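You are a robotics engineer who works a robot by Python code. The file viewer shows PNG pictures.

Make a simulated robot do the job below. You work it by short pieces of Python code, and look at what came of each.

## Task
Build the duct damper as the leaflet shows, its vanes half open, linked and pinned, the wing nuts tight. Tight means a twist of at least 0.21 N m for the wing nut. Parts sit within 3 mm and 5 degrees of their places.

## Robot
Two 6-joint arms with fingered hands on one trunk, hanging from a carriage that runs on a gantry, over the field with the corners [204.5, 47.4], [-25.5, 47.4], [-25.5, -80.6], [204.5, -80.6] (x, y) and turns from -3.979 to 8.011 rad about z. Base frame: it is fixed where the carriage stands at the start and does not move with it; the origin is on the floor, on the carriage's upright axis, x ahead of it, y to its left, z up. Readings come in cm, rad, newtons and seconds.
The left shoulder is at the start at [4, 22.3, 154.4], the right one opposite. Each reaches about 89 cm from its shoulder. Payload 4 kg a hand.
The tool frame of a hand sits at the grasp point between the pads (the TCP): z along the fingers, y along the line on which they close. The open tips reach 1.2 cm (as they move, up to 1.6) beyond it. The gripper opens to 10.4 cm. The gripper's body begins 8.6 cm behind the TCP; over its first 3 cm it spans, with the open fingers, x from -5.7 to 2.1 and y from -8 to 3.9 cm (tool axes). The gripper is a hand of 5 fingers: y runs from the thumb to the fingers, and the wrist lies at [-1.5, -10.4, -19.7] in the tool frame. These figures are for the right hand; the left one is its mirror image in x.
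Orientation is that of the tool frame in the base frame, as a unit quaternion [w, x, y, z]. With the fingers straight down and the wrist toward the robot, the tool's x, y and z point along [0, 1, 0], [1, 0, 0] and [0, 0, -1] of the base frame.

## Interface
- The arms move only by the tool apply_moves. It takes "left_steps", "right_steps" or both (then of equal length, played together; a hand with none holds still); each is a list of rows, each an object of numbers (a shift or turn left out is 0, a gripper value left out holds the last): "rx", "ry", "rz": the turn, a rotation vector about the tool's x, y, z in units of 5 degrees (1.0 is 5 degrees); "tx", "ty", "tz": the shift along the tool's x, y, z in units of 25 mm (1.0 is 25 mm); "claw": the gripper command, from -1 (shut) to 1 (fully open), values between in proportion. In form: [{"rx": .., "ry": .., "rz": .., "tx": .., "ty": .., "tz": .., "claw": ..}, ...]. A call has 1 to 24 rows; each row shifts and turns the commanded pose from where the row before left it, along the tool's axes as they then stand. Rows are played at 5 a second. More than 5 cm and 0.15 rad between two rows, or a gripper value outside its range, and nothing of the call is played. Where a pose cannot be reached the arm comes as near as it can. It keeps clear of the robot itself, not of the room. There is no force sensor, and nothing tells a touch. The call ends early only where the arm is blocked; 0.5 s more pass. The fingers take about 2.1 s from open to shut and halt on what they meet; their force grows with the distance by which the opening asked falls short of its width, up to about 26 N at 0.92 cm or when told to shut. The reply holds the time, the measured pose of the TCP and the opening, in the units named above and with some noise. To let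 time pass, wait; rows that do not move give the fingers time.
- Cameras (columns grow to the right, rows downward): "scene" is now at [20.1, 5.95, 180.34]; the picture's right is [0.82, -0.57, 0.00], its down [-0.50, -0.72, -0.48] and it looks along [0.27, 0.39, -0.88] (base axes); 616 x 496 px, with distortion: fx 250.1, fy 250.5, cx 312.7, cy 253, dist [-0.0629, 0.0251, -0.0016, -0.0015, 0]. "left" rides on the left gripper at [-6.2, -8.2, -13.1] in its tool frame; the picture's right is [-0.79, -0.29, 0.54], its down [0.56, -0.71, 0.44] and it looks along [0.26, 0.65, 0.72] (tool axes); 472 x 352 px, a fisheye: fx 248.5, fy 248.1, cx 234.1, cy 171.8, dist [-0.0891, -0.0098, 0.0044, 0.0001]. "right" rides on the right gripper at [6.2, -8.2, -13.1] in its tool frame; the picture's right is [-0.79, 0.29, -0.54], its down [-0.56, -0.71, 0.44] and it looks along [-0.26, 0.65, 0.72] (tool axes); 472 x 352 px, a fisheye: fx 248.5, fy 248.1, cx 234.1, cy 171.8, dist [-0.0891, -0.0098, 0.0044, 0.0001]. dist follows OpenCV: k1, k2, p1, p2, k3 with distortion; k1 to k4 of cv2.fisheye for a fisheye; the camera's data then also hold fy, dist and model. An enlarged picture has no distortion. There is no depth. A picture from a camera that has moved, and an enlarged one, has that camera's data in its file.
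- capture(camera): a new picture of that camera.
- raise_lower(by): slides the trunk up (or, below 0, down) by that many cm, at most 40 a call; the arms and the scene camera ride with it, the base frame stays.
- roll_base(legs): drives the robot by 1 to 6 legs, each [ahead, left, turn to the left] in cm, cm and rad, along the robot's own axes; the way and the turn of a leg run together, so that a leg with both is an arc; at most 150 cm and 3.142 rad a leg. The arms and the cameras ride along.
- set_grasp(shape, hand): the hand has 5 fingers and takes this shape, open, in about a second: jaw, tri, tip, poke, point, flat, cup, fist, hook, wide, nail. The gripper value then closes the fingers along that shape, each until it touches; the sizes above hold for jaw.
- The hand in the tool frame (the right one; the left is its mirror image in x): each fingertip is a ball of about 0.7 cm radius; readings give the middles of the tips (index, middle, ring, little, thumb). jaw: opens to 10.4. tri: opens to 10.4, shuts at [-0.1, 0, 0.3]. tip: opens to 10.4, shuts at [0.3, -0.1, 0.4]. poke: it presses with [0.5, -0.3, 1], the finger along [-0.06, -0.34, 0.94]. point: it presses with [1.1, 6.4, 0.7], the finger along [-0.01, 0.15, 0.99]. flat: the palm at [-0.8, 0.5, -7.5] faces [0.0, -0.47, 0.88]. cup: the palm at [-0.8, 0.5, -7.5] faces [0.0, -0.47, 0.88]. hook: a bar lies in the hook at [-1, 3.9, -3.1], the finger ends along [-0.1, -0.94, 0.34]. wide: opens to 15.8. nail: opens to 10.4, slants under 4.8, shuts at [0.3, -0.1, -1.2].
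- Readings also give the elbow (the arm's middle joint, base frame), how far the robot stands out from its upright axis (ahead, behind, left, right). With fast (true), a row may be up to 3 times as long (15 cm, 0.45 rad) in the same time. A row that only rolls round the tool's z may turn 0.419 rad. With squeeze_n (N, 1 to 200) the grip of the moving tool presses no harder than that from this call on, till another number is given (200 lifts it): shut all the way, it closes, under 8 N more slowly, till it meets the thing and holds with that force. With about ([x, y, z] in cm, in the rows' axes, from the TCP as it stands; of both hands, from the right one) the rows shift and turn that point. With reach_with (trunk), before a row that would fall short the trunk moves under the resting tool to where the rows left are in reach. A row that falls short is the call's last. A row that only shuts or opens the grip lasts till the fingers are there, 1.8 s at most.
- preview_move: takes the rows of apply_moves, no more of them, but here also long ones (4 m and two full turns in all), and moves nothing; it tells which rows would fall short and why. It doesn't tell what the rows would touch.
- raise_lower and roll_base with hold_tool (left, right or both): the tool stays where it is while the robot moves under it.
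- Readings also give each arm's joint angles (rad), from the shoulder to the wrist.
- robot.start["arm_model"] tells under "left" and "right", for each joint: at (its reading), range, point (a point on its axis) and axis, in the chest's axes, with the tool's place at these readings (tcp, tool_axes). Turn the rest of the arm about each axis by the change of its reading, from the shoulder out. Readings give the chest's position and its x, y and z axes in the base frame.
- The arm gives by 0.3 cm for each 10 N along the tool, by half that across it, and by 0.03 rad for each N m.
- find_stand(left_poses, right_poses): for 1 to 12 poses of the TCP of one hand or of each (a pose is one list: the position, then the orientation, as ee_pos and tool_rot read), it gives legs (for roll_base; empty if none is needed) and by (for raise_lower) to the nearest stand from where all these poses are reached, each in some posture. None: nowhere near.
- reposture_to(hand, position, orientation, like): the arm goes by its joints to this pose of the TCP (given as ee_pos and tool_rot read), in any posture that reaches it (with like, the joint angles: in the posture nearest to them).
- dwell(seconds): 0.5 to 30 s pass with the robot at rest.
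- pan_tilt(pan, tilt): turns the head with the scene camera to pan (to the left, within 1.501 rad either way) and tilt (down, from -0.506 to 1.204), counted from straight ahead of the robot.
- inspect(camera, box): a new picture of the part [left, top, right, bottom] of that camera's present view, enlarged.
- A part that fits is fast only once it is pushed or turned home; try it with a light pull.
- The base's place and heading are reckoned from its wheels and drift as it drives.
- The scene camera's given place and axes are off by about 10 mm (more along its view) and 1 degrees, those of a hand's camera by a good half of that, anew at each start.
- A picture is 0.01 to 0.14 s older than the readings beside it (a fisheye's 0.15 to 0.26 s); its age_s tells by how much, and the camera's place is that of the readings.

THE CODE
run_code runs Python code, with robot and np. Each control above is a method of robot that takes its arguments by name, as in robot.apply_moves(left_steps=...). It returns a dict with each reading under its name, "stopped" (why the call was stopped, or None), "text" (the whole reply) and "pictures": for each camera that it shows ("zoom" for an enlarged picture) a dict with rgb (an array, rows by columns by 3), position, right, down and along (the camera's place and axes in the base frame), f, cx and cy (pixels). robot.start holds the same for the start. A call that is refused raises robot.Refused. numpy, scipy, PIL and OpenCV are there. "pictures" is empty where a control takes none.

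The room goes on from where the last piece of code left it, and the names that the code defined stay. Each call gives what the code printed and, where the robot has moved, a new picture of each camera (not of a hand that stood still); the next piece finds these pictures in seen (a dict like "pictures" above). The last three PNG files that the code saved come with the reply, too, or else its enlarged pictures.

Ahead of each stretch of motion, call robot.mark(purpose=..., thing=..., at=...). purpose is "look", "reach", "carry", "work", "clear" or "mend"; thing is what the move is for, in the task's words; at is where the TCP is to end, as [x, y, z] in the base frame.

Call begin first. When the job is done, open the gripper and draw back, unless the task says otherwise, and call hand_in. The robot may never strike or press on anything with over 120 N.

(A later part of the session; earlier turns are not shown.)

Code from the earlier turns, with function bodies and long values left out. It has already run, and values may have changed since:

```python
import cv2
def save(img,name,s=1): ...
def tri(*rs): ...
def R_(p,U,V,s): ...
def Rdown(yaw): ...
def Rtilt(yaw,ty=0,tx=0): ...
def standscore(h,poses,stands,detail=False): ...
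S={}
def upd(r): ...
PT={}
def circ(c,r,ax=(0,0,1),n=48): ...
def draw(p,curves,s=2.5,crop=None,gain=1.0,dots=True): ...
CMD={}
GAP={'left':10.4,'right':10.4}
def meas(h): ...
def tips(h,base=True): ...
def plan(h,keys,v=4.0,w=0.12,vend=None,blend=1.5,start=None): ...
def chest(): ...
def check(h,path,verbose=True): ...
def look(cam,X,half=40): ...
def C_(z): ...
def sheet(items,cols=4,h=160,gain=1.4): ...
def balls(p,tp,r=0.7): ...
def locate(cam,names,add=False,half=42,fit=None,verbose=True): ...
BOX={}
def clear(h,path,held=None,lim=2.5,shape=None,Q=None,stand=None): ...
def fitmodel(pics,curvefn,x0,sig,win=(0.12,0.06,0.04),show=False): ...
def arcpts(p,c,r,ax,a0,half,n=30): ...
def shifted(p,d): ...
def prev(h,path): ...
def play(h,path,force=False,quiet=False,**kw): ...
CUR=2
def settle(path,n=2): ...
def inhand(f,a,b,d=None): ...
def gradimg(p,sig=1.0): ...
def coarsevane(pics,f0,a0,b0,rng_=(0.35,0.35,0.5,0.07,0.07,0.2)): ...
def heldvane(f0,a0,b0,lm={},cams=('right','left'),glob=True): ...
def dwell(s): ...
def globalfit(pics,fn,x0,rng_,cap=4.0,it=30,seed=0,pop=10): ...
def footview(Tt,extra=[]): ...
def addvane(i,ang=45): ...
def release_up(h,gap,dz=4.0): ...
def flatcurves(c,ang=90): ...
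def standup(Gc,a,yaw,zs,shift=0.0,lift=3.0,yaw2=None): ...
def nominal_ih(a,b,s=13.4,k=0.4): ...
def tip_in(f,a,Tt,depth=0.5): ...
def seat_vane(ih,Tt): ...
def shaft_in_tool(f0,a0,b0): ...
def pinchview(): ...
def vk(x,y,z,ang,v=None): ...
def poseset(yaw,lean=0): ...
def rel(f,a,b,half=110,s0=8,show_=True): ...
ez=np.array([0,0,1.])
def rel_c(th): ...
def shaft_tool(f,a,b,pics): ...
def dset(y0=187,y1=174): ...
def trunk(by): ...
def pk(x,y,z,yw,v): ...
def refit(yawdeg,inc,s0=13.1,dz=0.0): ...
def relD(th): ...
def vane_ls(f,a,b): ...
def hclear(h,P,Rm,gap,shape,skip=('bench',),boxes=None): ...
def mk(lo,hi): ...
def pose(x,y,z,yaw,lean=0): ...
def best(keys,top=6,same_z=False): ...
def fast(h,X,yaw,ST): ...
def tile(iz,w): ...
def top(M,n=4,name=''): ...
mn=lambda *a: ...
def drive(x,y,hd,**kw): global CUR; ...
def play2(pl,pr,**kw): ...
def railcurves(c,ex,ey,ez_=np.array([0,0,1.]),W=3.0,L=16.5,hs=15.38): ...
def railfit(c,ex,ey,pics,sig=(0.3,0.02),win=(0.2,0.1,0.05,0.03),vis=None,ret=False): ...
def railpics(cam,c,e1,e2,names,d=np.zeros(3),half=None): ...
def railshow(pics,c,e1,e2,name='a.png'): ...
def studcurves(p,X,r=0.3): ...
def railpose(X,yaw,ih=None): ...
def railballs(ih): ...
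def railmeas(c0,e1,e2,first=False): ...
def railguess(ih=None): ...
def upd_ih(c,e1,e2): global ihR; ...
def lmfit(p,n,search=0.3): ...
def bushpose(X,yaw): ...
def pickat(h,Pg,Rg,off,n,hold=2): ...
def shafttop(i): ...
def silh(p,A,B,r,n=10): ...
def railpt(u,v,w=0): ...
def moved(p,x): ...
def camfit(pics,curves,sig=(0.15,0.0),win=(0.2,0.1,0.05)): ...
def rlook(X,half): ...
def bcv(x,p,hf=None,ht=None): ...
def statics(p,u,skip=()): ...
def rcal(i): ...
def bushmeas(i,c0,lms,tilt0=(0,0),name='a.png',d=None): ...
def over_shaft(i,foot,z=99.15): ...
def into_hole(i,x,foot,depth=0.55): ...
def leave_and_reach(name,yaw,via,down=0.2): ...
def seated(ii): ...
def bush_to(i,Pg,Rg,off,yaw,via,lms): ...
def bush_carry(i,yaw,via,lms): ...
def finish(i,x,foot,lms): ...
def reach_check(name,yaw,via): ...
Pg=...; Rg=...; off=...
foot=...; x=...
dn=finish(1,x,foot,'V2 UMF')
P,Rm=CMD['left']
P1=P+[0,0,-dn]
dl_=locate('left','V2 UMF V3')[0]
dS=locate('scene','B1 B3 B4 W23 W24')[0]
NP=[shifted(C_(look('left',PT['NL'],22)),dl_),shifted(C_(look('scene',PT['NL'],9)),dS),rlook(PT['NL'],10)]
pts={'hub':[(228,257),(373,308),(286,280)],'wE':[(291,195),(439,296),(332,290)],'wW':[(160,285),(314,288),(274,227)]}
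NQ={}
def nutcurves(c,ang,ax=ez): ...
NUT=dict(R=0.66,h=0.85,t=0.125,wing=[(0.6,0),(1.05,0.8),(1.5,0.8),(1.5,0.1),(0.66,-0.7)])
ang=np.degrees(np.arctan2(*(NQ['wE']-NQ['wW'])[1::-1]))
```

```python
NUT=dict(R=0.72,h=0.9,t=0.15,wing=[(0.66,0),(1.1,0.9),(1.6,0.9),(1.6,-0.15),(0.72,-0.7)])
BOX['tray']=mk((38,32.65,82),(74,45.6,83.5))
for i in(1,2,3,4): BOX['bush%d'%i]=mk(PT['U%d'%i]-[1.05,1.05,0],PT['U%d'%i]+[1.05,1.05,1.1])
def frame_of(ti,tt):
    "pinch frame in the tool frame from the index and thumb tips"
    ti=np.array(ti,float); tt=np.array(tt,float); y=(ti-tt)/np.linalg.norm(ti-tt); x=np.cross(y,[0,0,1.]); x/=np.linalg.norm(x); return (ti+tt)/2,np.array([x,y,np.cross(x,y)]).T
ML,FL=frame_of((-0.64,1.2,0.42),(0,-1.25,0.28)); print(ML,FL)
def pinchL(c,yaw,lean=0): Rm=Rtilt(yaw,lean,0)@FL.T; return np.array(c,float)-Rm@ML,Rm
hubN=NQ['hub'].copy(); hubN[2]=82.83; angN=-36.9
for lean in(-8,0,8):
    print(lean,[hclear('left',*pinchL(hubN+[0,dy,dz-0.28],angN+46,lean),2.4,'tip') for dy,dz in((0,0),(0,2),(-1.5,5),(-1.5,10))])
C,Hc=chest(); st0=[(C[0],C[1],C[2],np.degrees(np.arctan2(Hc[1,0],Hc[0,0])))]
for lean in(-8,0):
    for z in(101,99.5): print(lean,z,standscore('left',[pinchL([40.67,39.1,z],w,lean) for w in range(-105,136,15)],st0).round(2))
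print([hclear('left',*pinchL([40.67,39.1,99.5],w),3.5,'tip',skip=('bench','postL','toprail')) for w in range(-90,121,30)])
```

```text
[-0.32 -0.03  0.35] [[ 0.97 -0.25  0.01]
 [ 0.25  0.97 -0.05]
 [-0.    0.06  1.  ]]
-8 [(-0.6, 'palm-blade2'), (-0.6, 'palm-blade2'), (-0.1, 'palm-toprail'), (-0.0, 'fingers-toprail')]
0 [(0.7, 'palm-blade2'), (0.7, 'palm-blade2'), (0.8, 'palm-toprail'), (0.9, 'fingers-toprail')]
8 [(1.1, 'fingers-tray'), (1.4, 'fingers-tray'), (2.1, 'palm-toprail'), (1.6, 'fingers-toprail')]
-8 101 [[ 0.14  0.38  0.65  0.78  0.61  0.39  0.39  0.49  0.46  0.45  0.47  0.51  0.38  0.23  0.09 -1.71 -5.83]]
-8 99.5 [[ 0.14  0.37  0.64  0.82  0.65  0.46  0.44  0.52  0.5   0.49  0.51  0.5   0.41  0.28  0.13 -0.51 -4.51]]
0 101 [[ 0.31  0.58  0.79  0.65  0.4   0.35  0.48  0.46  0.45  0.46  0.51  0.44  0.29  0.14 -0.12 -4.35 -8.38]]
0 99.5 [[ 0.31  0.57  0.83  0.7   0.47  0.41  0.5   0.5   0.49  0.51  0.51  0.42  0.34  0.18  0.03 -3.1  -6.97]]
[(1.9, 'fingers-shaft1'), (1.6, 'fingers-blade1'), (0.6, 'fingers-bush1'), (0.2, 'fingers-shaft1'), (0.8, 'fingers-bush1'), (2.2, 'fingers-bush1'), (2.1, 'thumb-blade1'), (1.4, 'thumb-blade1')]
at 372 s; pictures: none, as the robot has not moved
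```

```python
LEAN=4; yawN=angN+46
Pg,Rg=pinchL(hubN+[0,0,-0.28],yawN,LEAN)
robot.mark(purpose='reach',thing='wing nut',at=[float(v) for v in Pg])
upd(robot.set_grasp(shape='tip',hand='left')); GAP['left']=10.4
path=plan('left',[(np.array([50,28,103.]),Rdown(10),4.5),(Pg+[0,-2.2,9],Rg,2.6),(Pg+[0,-0.2,2.4],Rg,2.6,2.0)],v=3.5,w=0.14,blend=2)
ok=check('left',path); clear('left',path+[(Pg,Rg,2.6)],lim=1.6)
def nutcv(x,p,parts='all'):
    "x: hub top centre, angle (rad), two tilts"
    c=x[:3]; ax=np.array([x[4],x[5],1.]); ax/=np.linalg.norm(ax); e=np.array([np.cos(x[3]),np.sin(x[3]),0]); e-=ax*(e@ax); e/=np.linalg.norm(e); n=np.cross(ax,e)
    out=[(arcpts(p,c,0.385,ax,0,180,24),0),(arcpts(p,c-0.02*ax,0.71,ax,0,180,30),0)]
    for s in(1,-1):
        q=[c+s*u*e+t*0.15*n+0.9*ax for u,t in((1.1,1),(1.6,1),(1.6,-1),(1.1,-1),(1.1,1))]
        out+=[(np.linspace(A+(B-A)*0.15,A+(B-A)*0.85,5),0) for A,B in zip(q[:-1],q[1:])]
        sd=np.sign((p['position']-c)@n); out+=[(np.linspace(c+s*0.78*e+0.25*ax+t*0.15*n,c+s*1.05*e+0.8*ax+t*0.15*n,5),0) for t in(1,-1)]
        out+=[(np.linspace(c+s*1.6*e+0.75*ax+sd*0.15*n,c+s*1.6*e+sd*0.15*n,5),0)]
    if p['cam']=='right': out=[(arcpts(p,c-0.87*ax,0.7,ax,0,70,16),0)]+out
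    return out
def nutfit(pics,x0,sig=(0.2,0.2,0.1,0.1,0.01,0.01),glob=None,win=(0.1,0.06,0.03),name='a.png'):
    x=np.array(x0,float)
    if glob is not None: x,sc=globalfit(pics,nutcv,x,np.array(glob)); print('coarse',round(sc,2))
    x,s_,e=fitmodel(pics,nutcv,x,sig,win=win); print('hub top',x[:3],'angle',np.degrees(x[3]).round(1),'tilt',np.degrees(x[4:]),round(e,2))
    save(sheet([(p,[X for X,_ in nutcv(x,p)],x[:3],2.6) for p in pics],3,280,1.4),name); return x
if ok:
    play('left',settle(path,2))
    p=C_(look('left',hubN,45)); xn=nutfit([p],np.r_[hubN,np.radians(angN),0,0],(0.2,0.2,0.01,0.1,0.005,0.005),glob=(0.4,0.4,0.001,0.1,0.001,0.001)); print(S['left_fingertips'])
```

```text
rows 13 err 0.0 margins [1.02 0.21 0.5  2.51 0.66 2.2 ] min|q6| 0.67 max dq [0.03 0.05 0.14 0.11 0.13 0.14] end q [ 0.05  0.07  1.26 -0.35 -0.67  0.57]
clear {'fingers-toprail': (1.1, 10), 'palm-toprail': (1.0, 11), 'fingers-tray': (1.1, 13), 'fingers-bench': (-0.0, 13), 'thumb-bench': (-0.2, 13), 'palm-blade2': (1.4, 13)}
left t 376.9 P [52.72 30.49 85.5 ] dP [-0.11  0.06  0.18] dR [-0.38  0.13 -0.28] gap 2.53 chest z 147.0
coarse 0.8
hub top [52.97 30.4  83.11] angle -39.4 tilt [ 0.02 -0.03] 0.62
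[[-0.75, 1.95, 0.38], [0.98, -0.42, -4.64], [2.59, -0.73, -5.56], [4.2, -1.05, -6.23], [0.01, -2.02, 0.32]]
at 377 s; pictures: scene, left, a.png
```

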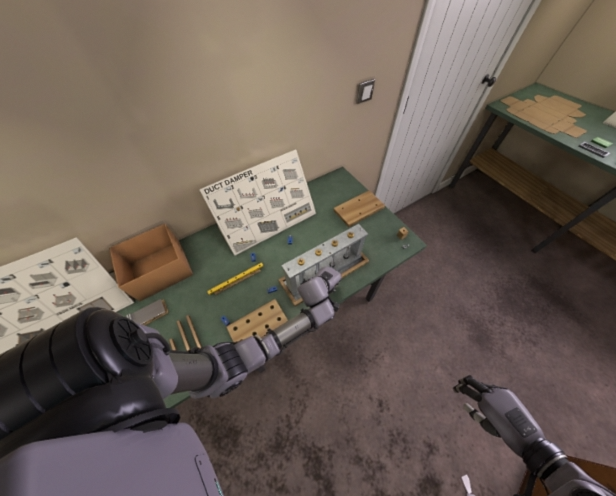

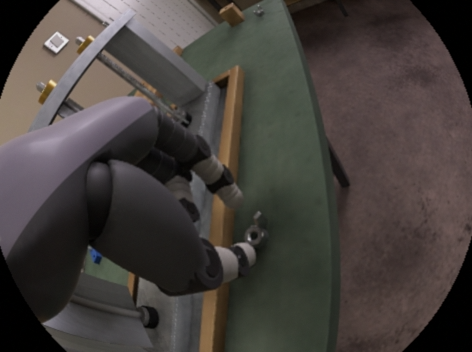

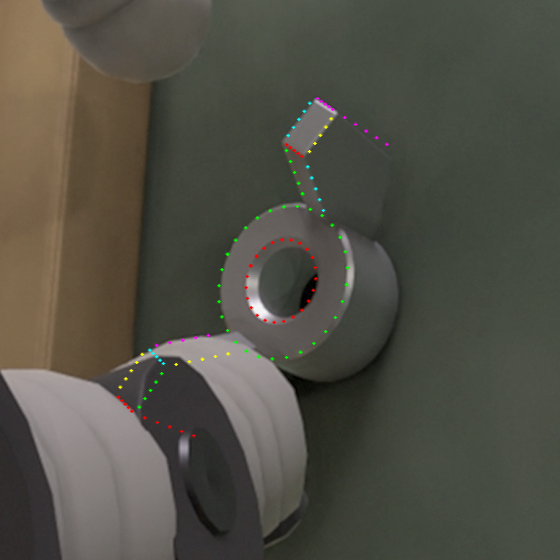

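```python
P,Rm=CMD['left']; Pg2=Pg-np.array([-0.2,-0.03,0.04])
robot.mark(purpose='reach',thing='wing nut',at=[float(v) for v in Pg2])
play('left',settle([(P+(Pg2-P)*np.array([min(1,1.6*t),min(1,1.6*t),t]),Rg,None) for t in(0.3,0.65,0.9,1)],2)); print(S['left_fingertips'])
p=C_(look('left',hubN,45)); xn=nutfit([p],np.r_[hubN,np.radians(-38),0,0],(0.2,0.2,0.01,0.1,0.005,0.005),glob=(0.4,0.4,0.001,0.1,0.001,0.001))
tp=tips('left')[[0,4]]; print(tp,tp.mean(0))
q=rlook(hubN,12); save(np.hstack([sheet([(p,balls(p,tp),hubN,3)],1,300,1.3),sheet([(q,balls(q,tp)+[nutcurves(hubN,-37)[2]],hubN,3)],1,300,1.4)]),'b.png')
```

```text
left t 378.4 P [53.09 30.7  83.35] dP [0.06 0.04 0.47] dR [-0.51  0.35 -0.28] gap 2.61 chest z 147.01
[[-0.75, 1.95, 0.38], [0.98, -0.42, -4.64], [2.59, -0.73, -5.56], [4.2, -1.05, -6.23], [0.05, -2.12, 0.32]]
coarse 0.85
hub top [52.99 30.51 82.83] angle -35.4 tilt [-0.19 -2.62] 0.59
[[55.19 30.81 83.06]
 [51.14 29.93 82.9 ]] [53.16 30.37 82.98]
at 378 s; pictures: scene, left, a.png, b.png
```

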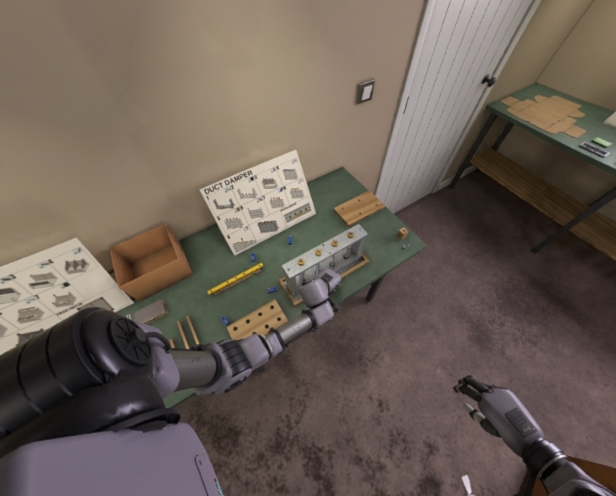

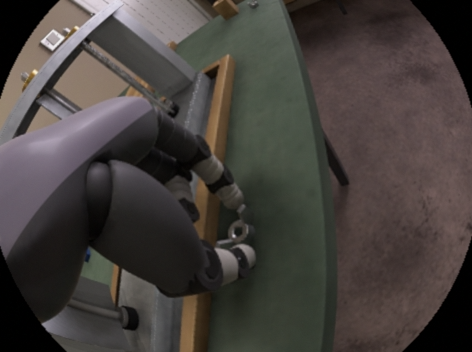

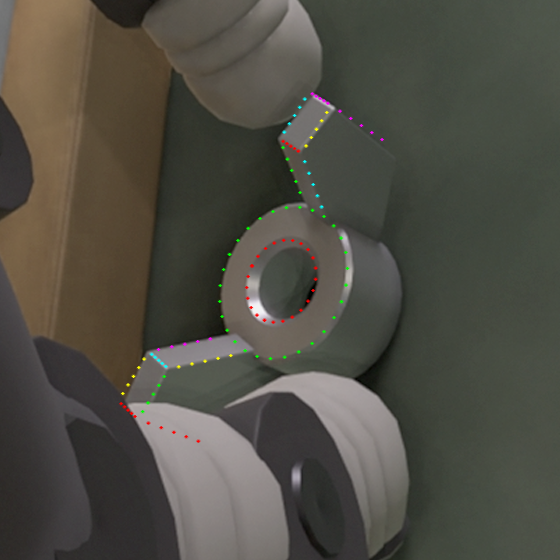

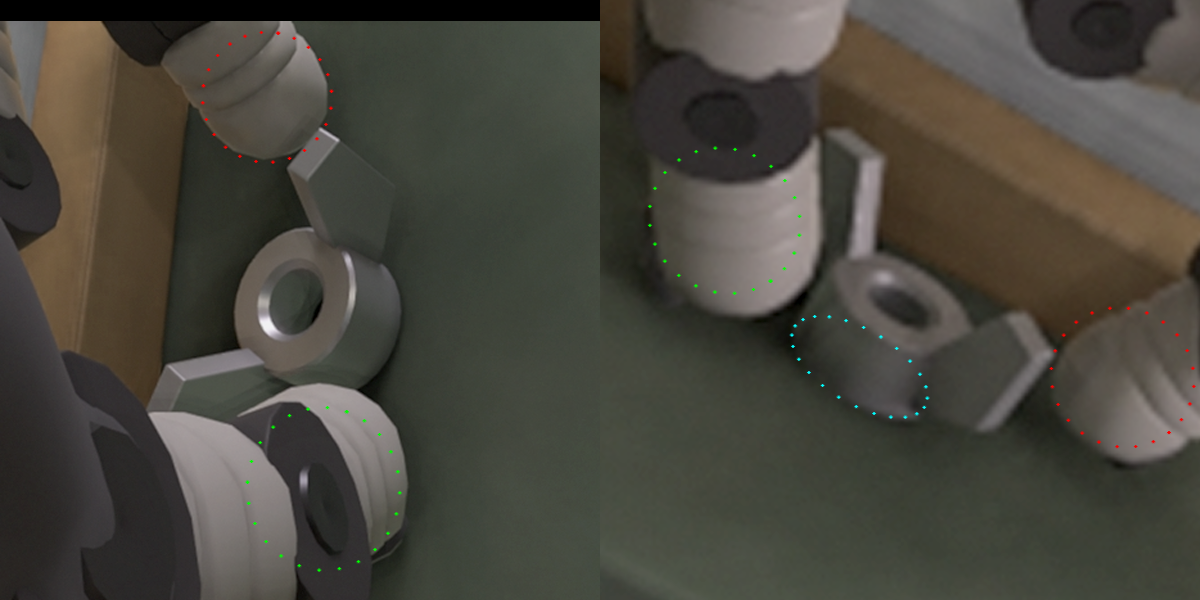

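```python
MW,FW=frame_of((-0.76,2.1,0.40),(0.02,-2.15,0.30)); print(MW,np.degrees(np.arctan2(FW[0,1],FW[1,1])))
def pinchW(c,yaw,lean=0): Rm=Rtilt(yaw,lean,0)@FW.T; return np.array(c,float)-Rm@MW,Rm
angN=-36.0
for lean in(-10,0,10):
    print(lean,standscore('left',[pinchW(hubN+[0,0,z],w,lean) for w,z in((60,3),(90,3),(120,3),(144,3),(144,0.4))]+[pinchW([50,30,100],130,lean),pinchW([47,33,103],110,lean),pinchW([40.7,39.1,102.5],85,lean)],st0).round(2),[hclear('left',*pinchW(hubN+[0,0,z],144,lean),3.7,'tip') for z in(0.4,3)])
print(standscore('left',[pinchW([40.67,39.1,101],w) for w in range(-120,121,15)],st0).round(2))
p=shifted(C_(look('scene',[52,32,83],14)),locate('scene','B1 B3 B4 W23 W24')[0])
q=C_(look('left',[54,32.6,83],70))
cv=[np.array([[x,32.65,z] for x in np.arange(48,60,0.5)]) for z in(81.93,83.5)]
save(draw(q,cv,1.5,gain=1.3),'a.png')
```

```text
[-0.37 -0.02  0.35] -10.399726579948297
-10 [[ 0.17  0.12  0.11 -1.06 -2.48 -0.1   0.09  0.3 ]] [(0.0, 'fingers-tray'), (1.7, 'fingers-tray')]
0 [[ 0.14  0.11 -0.03 -2.5  -3.97 -3.1  -0.99  0.17]] [(0.0, 'fingers-tray'), (1.7, 'fingers-tray')]
10 [[ 0.12  0.12 -2.23 -4.47 -5.89 -5.27 -3.83  0.08]] [(-0.0, 'fingers-tray'), (-0.1, 'cam-toprail')]
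[[ 0.03  0.26  0.52  0.8   0.69  0.5   0.41  0.49  0.46  0.45  0.45  0.49  0.46  0.31  0.16  0.02 -3.47]]
locate scene [0.05 0.04 0.02] sd [0.04 0.04 0.07] res {'B1': 0.023, 'B3': 0.004, 'B4': 0.022, 'W23': 0.016, 'W24': 0.015}
at 378 s; pictures: a.png
```

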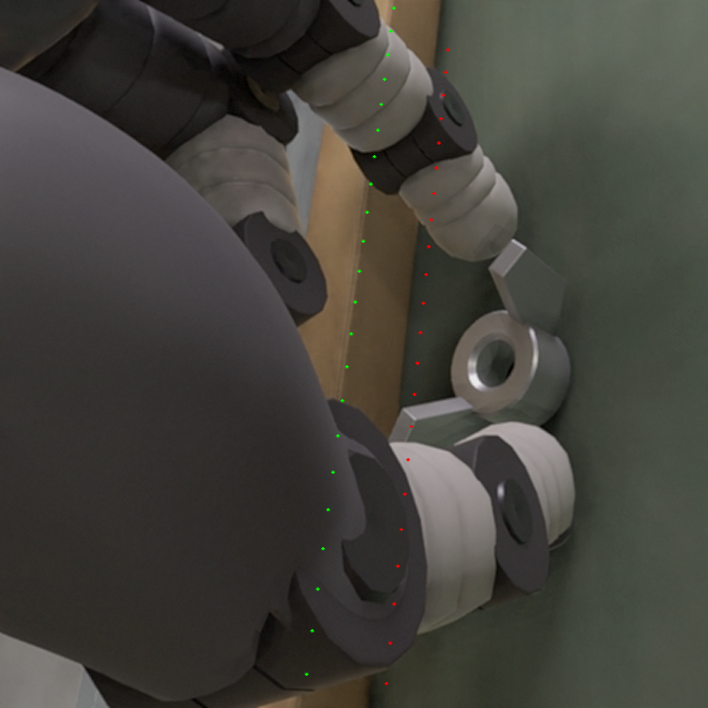

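```python
import inspect as _ins
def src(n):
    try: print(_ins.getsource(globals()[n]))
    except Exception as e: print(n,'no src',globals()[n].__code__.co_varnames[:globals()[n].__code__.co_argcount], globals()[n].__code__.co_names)
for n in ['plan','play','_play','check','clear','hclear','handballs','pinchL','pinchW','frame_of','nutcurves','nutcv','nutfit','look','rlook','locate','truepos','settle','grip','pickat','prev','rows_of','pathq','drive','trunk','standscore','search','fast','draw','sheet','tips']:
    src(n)
print(ML,FL,MW,FW,LEAN)
print(BOX.keys()); print(CMD,GAP,CUR)
print({k:S[k] for k in S if k!='arm_model'})
```

```text
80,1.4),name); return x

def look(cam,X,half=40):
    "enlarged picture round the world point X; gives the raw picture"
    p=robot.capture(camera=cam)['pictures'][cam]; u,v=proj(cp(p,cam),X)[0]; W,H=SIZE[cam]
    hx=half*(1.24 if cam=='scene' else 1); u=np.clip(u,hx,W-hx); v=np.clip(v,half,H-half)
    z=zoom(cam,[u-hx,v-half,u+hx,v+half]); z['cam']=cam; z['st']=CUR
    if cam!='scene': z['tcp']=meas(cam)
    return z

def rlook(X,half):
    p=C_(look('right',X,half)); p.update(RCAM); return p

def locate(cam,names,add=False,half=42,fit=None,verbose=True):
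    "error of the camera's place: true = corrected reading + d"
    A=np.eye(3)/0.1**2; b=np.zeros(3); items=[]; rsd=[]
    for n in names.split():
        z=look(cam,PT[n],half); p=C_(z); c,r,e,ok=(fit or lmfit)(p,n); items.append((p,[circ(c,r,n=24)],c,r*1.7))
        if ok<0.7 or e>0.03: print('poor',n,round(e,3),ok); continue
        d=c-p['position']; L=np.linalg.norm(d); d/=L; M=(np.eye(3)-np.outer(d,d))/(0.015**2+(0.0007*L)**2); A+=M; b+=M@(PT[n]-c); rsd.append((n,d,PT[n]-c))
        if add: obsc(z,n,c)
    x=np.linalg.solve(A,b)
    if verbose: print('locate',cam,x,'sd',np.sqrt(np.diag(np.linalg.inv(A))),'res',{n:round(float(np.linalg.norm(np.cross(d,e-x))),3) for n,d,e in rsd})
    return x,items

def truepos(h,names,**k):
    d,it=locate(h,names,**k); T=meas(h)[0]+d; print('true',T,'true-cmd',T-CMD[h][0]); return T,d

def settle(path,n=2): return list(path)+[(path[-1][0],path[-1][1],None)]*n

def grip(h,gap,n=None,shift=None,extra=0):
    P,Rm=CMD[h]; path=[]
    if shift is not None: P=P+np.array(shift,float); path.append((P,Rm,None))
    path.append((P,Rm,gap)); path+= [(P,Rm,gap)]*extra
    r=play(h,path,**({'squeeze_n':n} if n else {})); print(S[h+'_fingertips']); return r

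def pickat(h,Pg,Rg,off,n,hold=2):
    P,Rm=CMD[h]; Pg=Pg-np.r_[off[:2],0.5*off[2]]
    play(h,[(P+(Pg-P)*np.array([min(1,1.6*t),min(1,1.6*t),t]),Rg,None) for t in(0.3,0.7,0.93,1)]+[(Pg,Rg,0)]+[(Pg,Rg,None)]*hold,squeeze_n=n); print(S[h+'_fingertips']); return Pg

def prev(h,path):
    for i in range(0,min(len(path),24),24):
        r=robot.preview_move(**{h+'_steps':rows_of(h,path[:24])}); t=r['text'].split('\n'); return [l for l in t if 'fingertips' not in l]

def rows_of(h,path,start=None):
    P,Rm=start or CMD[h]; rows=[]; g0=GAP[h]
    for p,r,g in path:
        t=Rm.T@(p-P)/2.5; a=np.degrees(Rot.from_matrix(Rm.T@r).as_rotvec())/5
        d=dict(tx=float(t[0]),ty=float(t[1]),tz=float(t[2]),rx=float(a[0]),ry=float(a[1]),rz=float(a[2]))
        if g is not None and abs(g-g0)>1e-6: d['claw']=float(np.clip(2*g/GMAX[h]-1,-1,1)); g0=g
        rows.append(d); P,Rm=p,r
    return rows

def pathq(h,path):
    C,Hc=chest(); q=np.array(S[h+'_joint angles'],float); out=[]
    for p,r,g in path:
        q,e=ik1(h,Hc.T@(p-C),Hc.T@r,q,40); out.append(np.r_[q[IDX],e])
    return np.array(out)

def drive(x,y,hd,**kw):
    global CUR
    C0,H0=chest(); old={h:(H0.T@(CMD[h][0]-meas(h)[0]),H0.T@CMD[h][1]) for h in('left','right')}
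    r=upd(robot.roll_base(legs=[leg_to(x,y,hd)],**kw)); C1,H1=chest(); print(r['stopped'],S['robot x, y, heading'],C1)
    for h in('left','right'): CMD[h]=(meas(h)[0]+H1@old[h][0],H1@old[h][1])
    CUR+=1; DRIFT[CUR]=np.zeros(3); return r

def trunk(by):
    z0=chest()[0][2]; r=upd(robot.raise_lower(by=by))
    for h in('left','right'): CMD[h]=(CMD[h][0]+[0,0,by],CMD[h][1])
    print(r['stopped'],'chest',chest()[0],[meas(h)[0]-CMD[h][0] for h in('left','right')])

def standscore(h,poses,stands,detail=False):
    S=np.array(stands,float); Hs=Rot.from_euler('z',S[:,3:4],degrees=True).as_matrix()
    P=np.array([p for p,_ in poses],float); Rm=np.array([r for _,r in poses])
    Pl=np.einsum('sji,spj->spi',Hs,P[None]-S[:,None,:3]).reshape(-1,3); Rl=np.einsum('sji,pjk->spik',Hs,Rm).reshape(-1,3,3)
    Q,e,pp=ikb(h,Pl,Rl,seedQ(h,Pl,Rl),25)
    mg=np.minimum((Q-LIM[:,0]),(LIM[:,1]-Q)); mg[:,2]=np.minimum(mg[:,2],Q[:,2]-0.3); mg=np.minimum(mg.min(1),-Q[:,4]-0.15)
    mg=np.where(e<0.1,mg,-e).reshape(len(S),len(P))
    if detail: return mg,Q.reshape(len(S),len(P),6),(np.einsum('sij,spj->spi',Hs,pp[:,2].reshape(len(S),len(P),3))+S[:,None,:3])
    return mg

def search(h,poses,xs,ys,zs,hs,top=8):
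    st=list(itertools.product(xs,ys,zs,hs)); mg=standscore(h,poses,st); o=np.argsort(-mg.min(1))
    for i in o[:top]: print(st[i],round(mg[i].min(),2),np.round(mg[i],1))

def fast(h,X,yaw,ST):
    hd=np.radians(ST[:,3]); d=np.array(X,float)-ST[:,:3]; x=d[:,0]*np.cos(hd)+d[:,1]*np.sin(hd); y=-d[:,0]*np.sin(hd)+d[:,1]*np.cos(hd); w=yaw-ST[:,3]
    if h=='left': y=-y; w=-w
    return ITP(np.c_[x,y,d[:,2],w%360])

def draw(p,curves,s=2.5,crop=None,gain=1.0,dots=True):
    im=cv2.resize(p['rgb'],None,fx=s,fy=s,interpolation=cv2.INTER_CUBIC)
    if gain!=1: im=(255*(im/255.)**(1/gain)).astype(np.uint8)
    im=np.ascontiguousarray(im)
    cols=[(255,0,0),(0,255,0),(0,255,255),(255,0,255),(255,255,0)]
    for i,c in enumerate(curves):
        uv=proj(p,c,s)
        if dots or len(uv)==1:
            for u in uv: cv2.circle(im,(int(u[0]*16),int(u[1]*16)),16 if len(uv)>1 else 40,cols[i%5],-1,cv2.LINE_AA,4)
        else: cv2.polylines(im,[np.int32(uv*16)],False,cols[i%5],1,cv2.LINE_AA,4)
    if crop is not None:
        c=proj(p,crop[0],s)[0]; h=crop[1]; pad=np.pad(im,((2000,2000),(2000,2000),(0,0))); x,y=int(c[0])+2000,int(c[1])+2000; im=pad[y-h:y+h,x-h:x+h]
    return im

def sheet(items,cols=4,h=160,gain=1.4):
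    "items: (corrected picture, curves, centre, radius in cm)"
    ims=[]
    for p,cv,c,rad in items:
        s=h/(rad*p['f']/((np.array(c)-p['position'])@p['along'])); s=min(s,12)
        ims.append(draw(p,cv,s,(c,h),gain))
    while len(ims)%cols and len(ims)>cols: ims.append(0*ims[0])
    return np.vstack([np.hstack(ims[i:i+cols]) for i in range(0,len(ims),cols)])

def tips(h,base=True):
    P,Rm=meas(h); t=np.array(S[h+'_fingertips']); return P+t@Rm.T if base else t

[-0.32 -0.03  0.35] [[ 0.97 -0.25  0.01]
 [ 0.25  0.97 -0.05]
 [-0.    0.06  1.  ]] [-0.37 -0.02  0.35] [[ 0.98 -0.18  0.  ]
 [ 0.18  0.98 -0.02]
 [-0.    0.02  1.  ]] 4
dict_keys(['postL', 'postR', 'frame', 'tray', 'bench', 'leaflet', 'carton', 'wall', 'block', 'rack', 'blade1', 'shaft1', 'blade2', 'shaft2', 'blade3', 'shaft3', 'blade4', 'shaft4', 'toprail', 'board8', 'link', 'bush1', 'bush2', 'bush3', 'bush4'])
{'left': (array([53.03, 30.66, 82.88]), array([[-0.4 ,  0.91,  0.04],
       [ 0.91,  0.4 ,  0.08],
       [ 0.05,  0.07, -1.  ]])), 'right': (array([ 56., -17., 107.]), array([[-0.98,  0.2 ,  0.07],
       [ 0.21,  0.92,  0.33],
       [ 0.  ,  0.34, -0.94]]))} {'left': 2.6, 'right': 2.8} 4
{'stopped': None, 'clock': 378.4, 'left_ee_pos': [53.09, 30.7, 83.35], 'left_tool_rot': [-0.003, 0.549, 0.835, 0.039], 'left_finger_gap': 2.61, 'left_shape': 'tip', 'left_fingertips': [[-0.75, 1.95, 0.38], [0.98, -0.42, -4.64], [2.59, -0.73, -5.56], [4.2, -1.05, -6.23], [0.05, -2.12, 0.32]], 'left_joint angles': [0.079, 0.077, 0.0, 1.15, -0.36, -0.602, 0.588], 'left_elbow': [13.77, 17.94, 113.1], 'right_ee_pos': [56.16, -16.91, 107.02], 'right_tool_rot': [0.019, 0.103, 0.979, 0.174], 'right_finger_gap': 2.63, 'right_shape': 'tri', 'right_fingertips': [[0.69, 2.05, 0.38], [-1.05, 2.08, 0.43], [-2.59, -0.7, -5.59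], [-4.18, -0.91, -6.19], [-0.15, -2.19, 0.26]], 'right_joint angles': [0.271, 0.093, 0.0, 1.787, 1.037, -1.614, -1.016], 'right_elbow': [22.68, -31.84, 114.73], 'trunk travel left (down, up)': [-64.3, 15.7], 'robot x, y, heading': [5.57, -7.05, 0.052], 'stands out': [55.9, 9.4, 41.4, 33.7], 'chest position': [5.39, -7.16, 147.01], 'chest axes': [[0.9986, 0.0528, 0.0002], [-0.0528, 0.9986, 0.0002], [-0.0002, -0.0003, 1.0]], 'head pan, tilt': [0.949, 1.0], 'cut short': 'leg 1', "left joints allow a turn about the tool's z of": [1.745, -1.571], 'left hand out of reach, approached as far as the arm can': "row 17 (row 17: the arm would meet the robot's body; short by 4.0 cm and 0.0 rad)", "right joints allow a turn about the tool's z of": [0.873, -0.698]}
at 378 s; pictures: none, as the robot has not moved
```

```python
pl=C_(look('left',hubN,45)); pr=rlook(hubN,28); ps=C_(look('scene',hubN,30))
tp=tips('left')
cv=nutcurves(hubN-[0,0,0.9],-36)
im=sheet([(pl,[],hubN,4),(pr,[],hubN,4),(ps,[],hubN,4)],3,280)
save(im,'a.png')
for c in ['scene','left','right']:
    p=robot.capture(camera=c)['pictures'][c]; save(p['rgb'],'b.png' if c=='scene' else 'c.png',2) if c!='right' else None
print(tp)
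```

```text
[[55.19 30.81 83.06]
 [52.14 31.12 88.  ]
 [51.18 32.41 88.97]
 [50.22 33.71 89.7 ]
 [51.14 29.93 82.9 ]]
at 378 s; pictures: a.png, b.png, c.png
```

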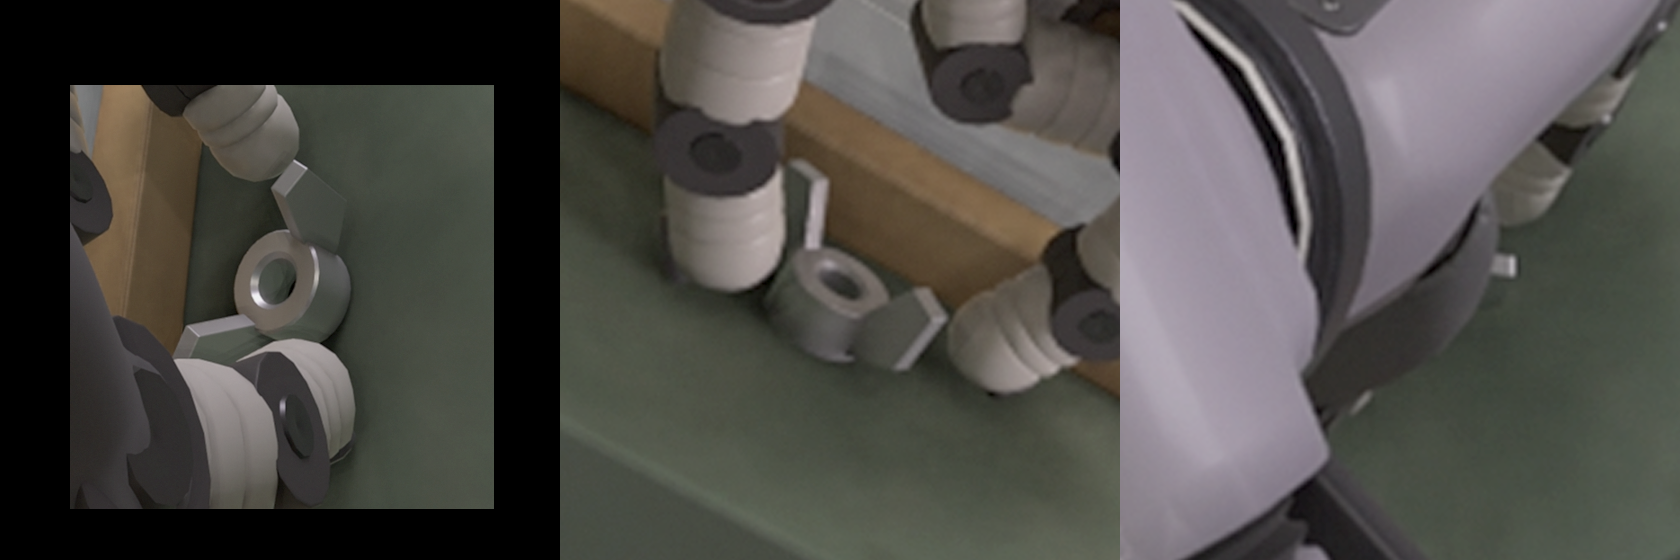

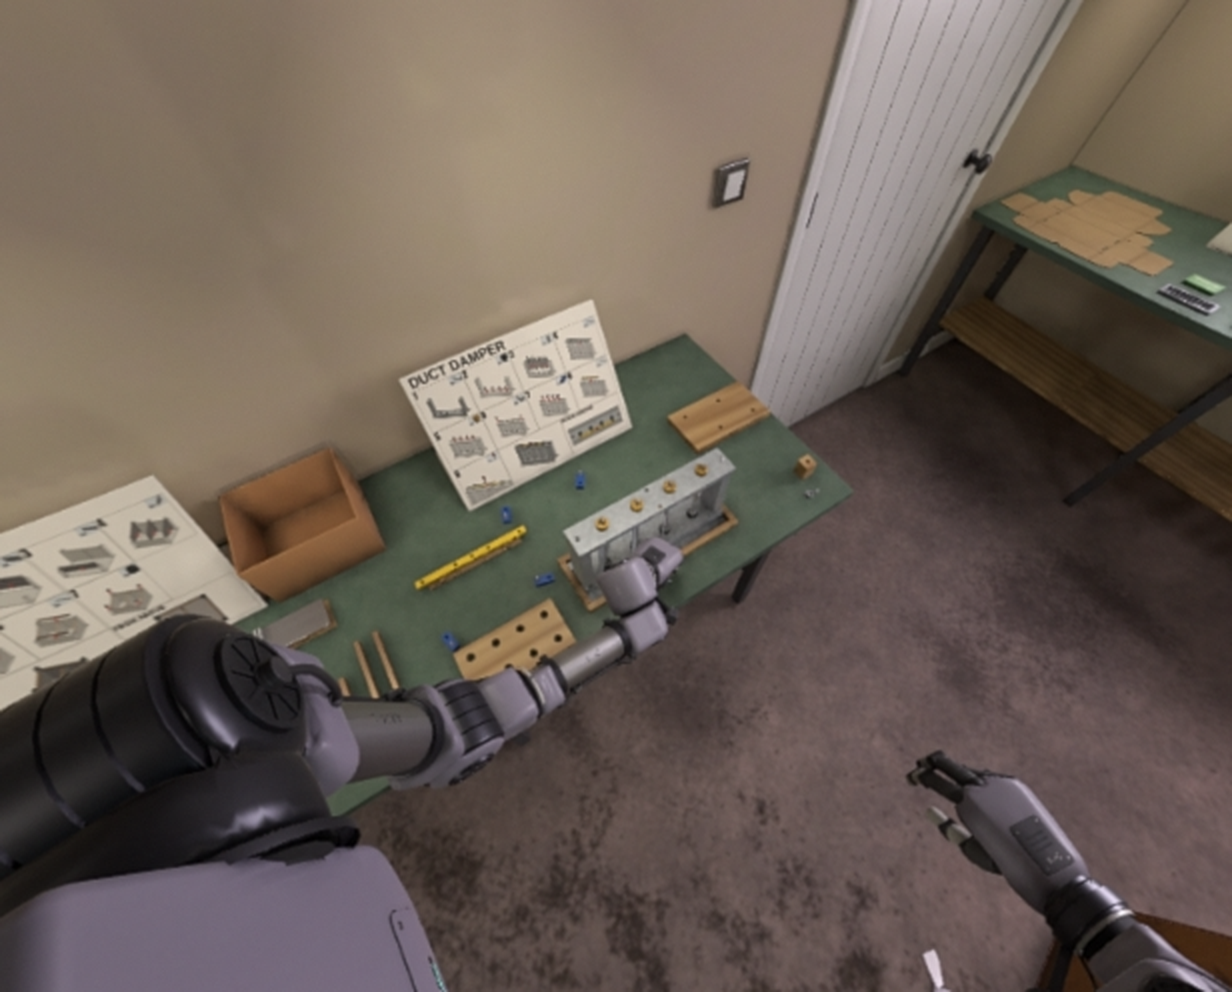

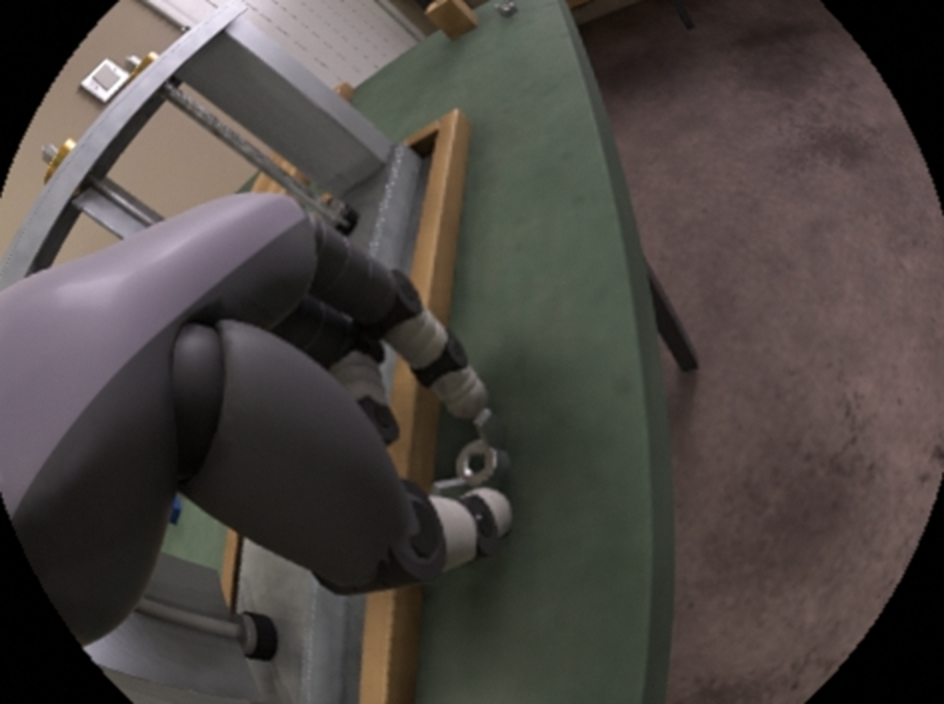

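```python
pl=C_(look('left',hubN,50)); pr=rlook(hubN,24)
x=nutfit([pl,pr],np.r_[hubN,np.radians(-36),0,0],name='a.png')
xl=nutfit([pl],np.r_[hubN,np.radians(-36),0,0],name='c.png')
tp=tips('left')[[0,4]]
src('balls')
print(tp, tp.mean(0)-x[:3])
def ballc(p,X,r): 
    d=X-p['position']; return circ(X,r,d/np.linalg.norm(d),40)
im=sheet([(p,[ballc(p,t,0.7) for t in tp]+[ballc(p,t-[0,0,0.0],0.8) for t in tp]+[circ([t[0],t[1],81.93],0.1,n=8) for t in tp],hubN,3.6) for p in (pl,pr)],2,420)
save(im,'b.png')
```

```text
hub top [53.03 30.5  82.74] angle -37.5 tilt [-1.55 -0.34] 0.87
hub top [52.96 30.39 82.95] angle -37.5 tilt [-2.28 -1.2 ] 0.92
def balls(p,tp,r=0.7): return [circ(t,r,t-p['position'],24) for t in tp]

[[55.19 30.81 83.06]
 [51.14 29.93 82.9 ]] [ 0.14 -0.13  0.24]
at 378 s; pictures: a.png, c.png, b.png
```

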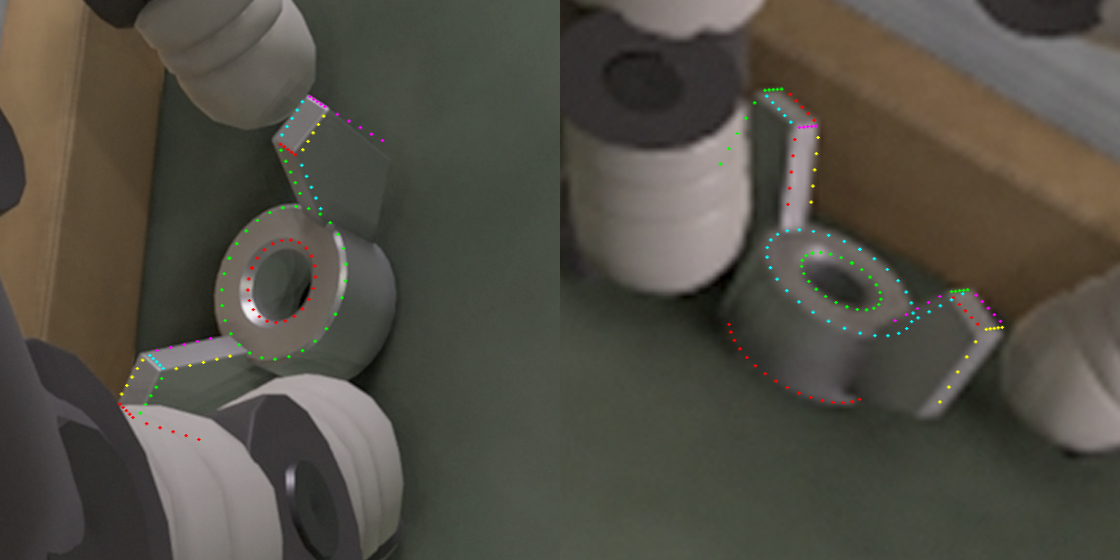

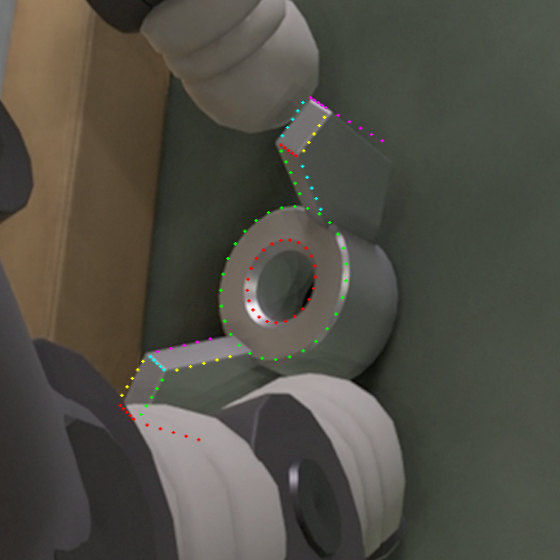

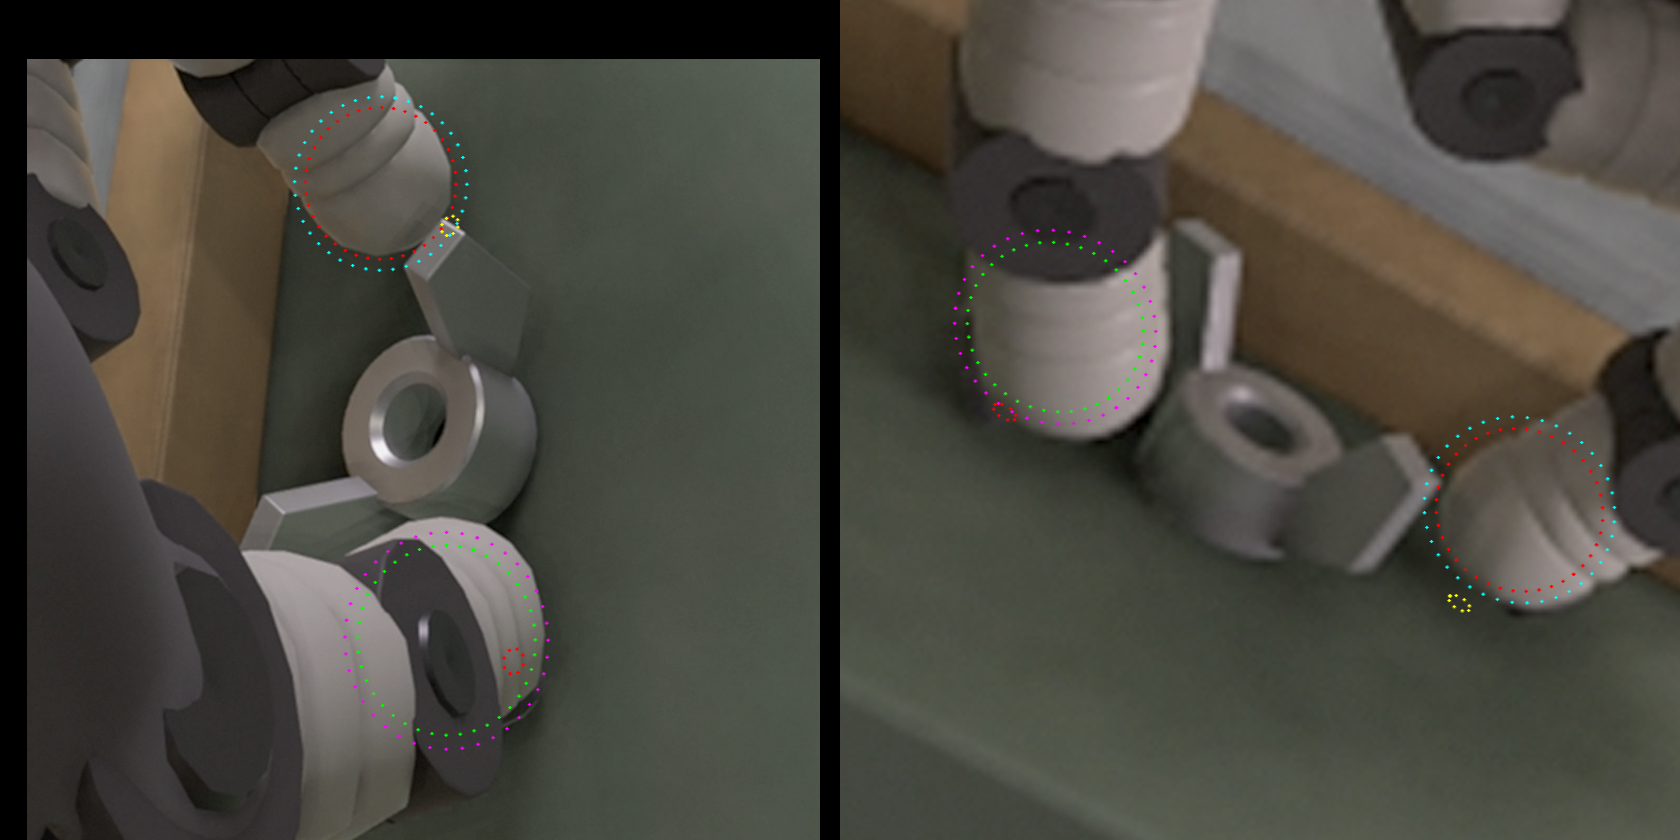

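```python
print({k:BOX[k] for k in ['postL','frame','tray','blade1','blade2','toprail']})
hubN=np.array([52.98,30.42,82.85]); wa=-37.5
for L_ in (4,8,12,16,20,25):
  for yw in (wa,):
    P_,R_w=pinchW(hubN+[0,0,0.42],yw,L_)
    mg=standscore('left',[(P_,R_w)],[(5.39,-7.16,147.0,3.03)])
    print(L_,yw,hclear('left',P_,R_w,3.7,'tip'),mg, (P_+R_w@np.array([1.5,-10.4,-19.7])))
SLp=np.array(PT['SL']) if 'SL' in PT else np.array([40.67,39.10,100.16])
for L_ in (0,4,8,12,16,20):
    ys=np.arange(-150,151,15)
    mg=standscore('left',[pinchW(SLp+[0,0,1.0],y,L_) for y in ys],[(5.39,-7.16,147.0,3.03)])[0]
    print(L_,dict(zip(ys.tolist(),np.round(mg,2).tolist())))
```

```text
{'postL': (array([40.61, 39.15, 91.15]), array([[1., 0., 0.],
       [0., 1., 0.],
       [0., 0., 1.]]), array([1.12, 2.25, 9.15])), 'frame': (array([56.04, 39.15, 83.1 ]), array([[1., 0., 0.],
       [0., 1., 0.],
       [0., 0., 1.]]), array([16.6,  3. ,  1.1])), 'tray': (array([56.  , 39.12, 82.75]), array([[1., 0., 0.],
       [0., 1., 0.],
       [0., 0., 1.]]), array([18.  ,  6.48,  0.75])), 'blade1': (array([45.49, 39.19, 91.4 ]), array([[ 0.71, -0.71,  0.  ],
       [ 0.71,  0.71,  0.  ],
       [ 0.  ,  0.  ,  1.  ]]), array([3.4, 0.1, 6. ])), 'blade2': (array([52.49, 39.19, 91.4 ]), array([[ 0.71, -0.71,  0.  ],
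       [ 0.71,  0.71,  0.  ],
       [ 0.  ,  0.  ,  1.  ]]), array([3.4, 0.1, 6. ])), 'toprail': (array([56.05, 39.15, 98.17]), array([[1., 0., 0.],
       [0., 1., 0.],
       [0., 0., 1.]]), array([16.55,  2.85,  0.67]))}
4 -37.5 (-2.1, 'wrist-toprail') [[0.45]] [ 43.39  36.   103.02]
8 -37.5 (-1.9, 'wrist-postL') [[0.43]] [ 42.55  34.91 102.87]
12 -37.5 (-1.4, 'wrist-postL') [[0.41]] [ 41.72  33.83 102.63]
16 -37.5 (-0.7, 'wrist-postL') [[0.39]] [ 40.91  32.76 102.29]
20 -37.5 (-0.1, 'thumb-tray') [[0.36]] [ 40.11  31.72 101.87]
25 -37.5 (-0.1, 'thumb-tray') [[0.33]] [ 39.14  30.46 101.2 ]
0 {-150: -9.41, -135: -4.67, -120: 0.03, -105: 0.26, -90: 0.52, -75: 0.79, -60: 0.69, -45: 0.5, -30: 0.4, -15: 0.49, 0: 0.46, 15: 0.44, 30: 0.45, 45: 0.49, 60: 0.45, 75: 0.31, 90: 0.16, 105: 0.02, 120: -3.61, 135: -7.61, 150: -11.29}
4 {-150: -8.2, -135: -2.97, -120: 0.11, -105: 0.35, -90: 0.63, -75: 0.75, -60: 0.62, -45: 0.4, -30: 0.4, -15: 0.47, 0: 0.44, 15: 0.44, 30: 0.46, 45: 0.51, 60: 0.41, 75: 0.27, 90: 0.12, 105: -0.7, 120: -4.84, 135: -8.81, 150: -12.39}
8 {-150: -6.99, -135: -1.28, -120: 0.18, -105: 0.45, -90: 0.75, -75: 0.71, -60: 0.48, -45: 0.33, -30: 0.41, -15: 0.45, 0: 0.44, 15: 0.44, 30: 0.48, 45: 0.47, 60: 0.38, 75: 0.23, 90: 0.08, 105: -1.81, 120: -5.95, 135: -9.88, 150: -13.34}
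12 {-150: -5.83, -135: 0.01, -120: 0.26, -105: 0.55, -90: 0.78, -75: 0.65, -60: 0.35, -45: 0.29, -30: 0.42, -15: 0.44, 0: 0.43, 15: 0.46, 30: 0.51, 45: 0.43, 60: 0.36, 75: 0.2, 90: 0.05, 105: -2.79, 120: -6.93, 135: -10.8, 150: -14.14}
16 {-150: -4.77, -135: 0.06, -120: 0.33, -105: 0.64, -90: 0.76, -75: 0.51, -60: 0.23, -45: 0.26, -30: 0.44, -15: 0.44, 0: 0.44, 15: 0.47, 30: 0.46, 45: 0.38, 60: 0.34, 75: 0.18, 90: 0.02, 105: -3.65, 120: -7.77, 135: -11.56, 150: -14.75}
20 {-150: -3.85, -135: 0.11, -120: 0.4, -105: 0.73, -90: 0.74, -75: 0.37, -60: 0.13, -45: 0.24, -30: 0.45, -15: 0.44, 0: 0.45, 15: 0.49, 30: 0.41, 45: 0.35, 60: 0.32, 75: 0.16, 90: 0.0, 105: -4.39, 120: -8.45, 135: -12.13, 150: -15.14}
at 378 s; pictures: none, as the robot has not moved
```

```python
P0_,R0_=CMD['left']
c0=np.array([52.98,30.42,0]); zc=82.92
def pL(c,yaw): return pinchL(np.r_[c[:2],zc],yaw,LEAN)
Pm,Rm_=meas('left'); off=Pm-P0_; print(off, (P0_+R0_@ML))
P1_,R1_=pL(c0-[0.06,0.04,0],9.1)
path=[(P1_,R1_,None),(P1_,R1_,0)]+[(P1_,R1_,None)]*2
ts=[0.1,0.27,0.45,0.63,0.8,0.93,1]
path+=[(*pL(c0-[0.06,0.04,0]+np.array([0,-1.0,0])*t,9.1+42*t),None) for t in ts]
print(check('left',path)); clear('left',[(p,r,1.0) for p,r,g in path[1:]],lim=1.5)
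print(P1_-P0_)
```

```text
[0.06 0.04 0.47] [53.15 30.39 82.51]
rows 11 err 0.01 margins [1.22 0.12 0.87 1.99 1.01 1.48] min|q6| 0.6 max dq [0.03 0.02 0.05 0.13 0.08 0.19] end q [ 0.22 -0.05  0.9  -0.87 -0.99  1.53]
True
clear {'fingers-tray': (1.2, 9), 'fingers-bench': (0.3, 9), 'thumb-bench': (0.2, 0), 'palm-blade2': (1.3, 4), 'fingers-blade2': (1.1, 5)}
[-0.23 -0.01  0.41]
at 378 s; pictures: none, as the robot has not moved
```

```python
print(prev('left',path))
robot.mark(purpose='work',thing='wing nut (swivel it on the bench to grip its wings)',at=[float(v) for v in path[-1][0]])
play('left',path[:4],squeeze_n=5)
print(S['left_fingertips'],tips('left')[[0,4]])
pl=C_(look('left',hubN,50)); pr=rlook(hubN,24)
x=nutfit([pl,pr],np.r_[53.03,30.5,82.74,np.radians(-37.5),0,0],name='a.png')
```

```text
['every row is in reach']
left t 380.4 P [52.71 30.73 83.48] dP [-0.09  0.07  0.19] dR [-0.48  0.19 -0.28] gap 0.67 chest z 147.0
[[-0.63, 1.02, 0.47], [1.0, -0.3, -5.44], [2.67, -0.55, -6.33], [4.22, -0.83, -6.76], [0.08, -1.32, 0.37]] [[53.91 30.59 83.05]
 [51.48 30.31 83.03]]
hub top [53.   30.55 82.75] angle -38.7 tilt [ 0.09 -0.22] 0.39
at 380 s; pictures: scene, left, a.png
```

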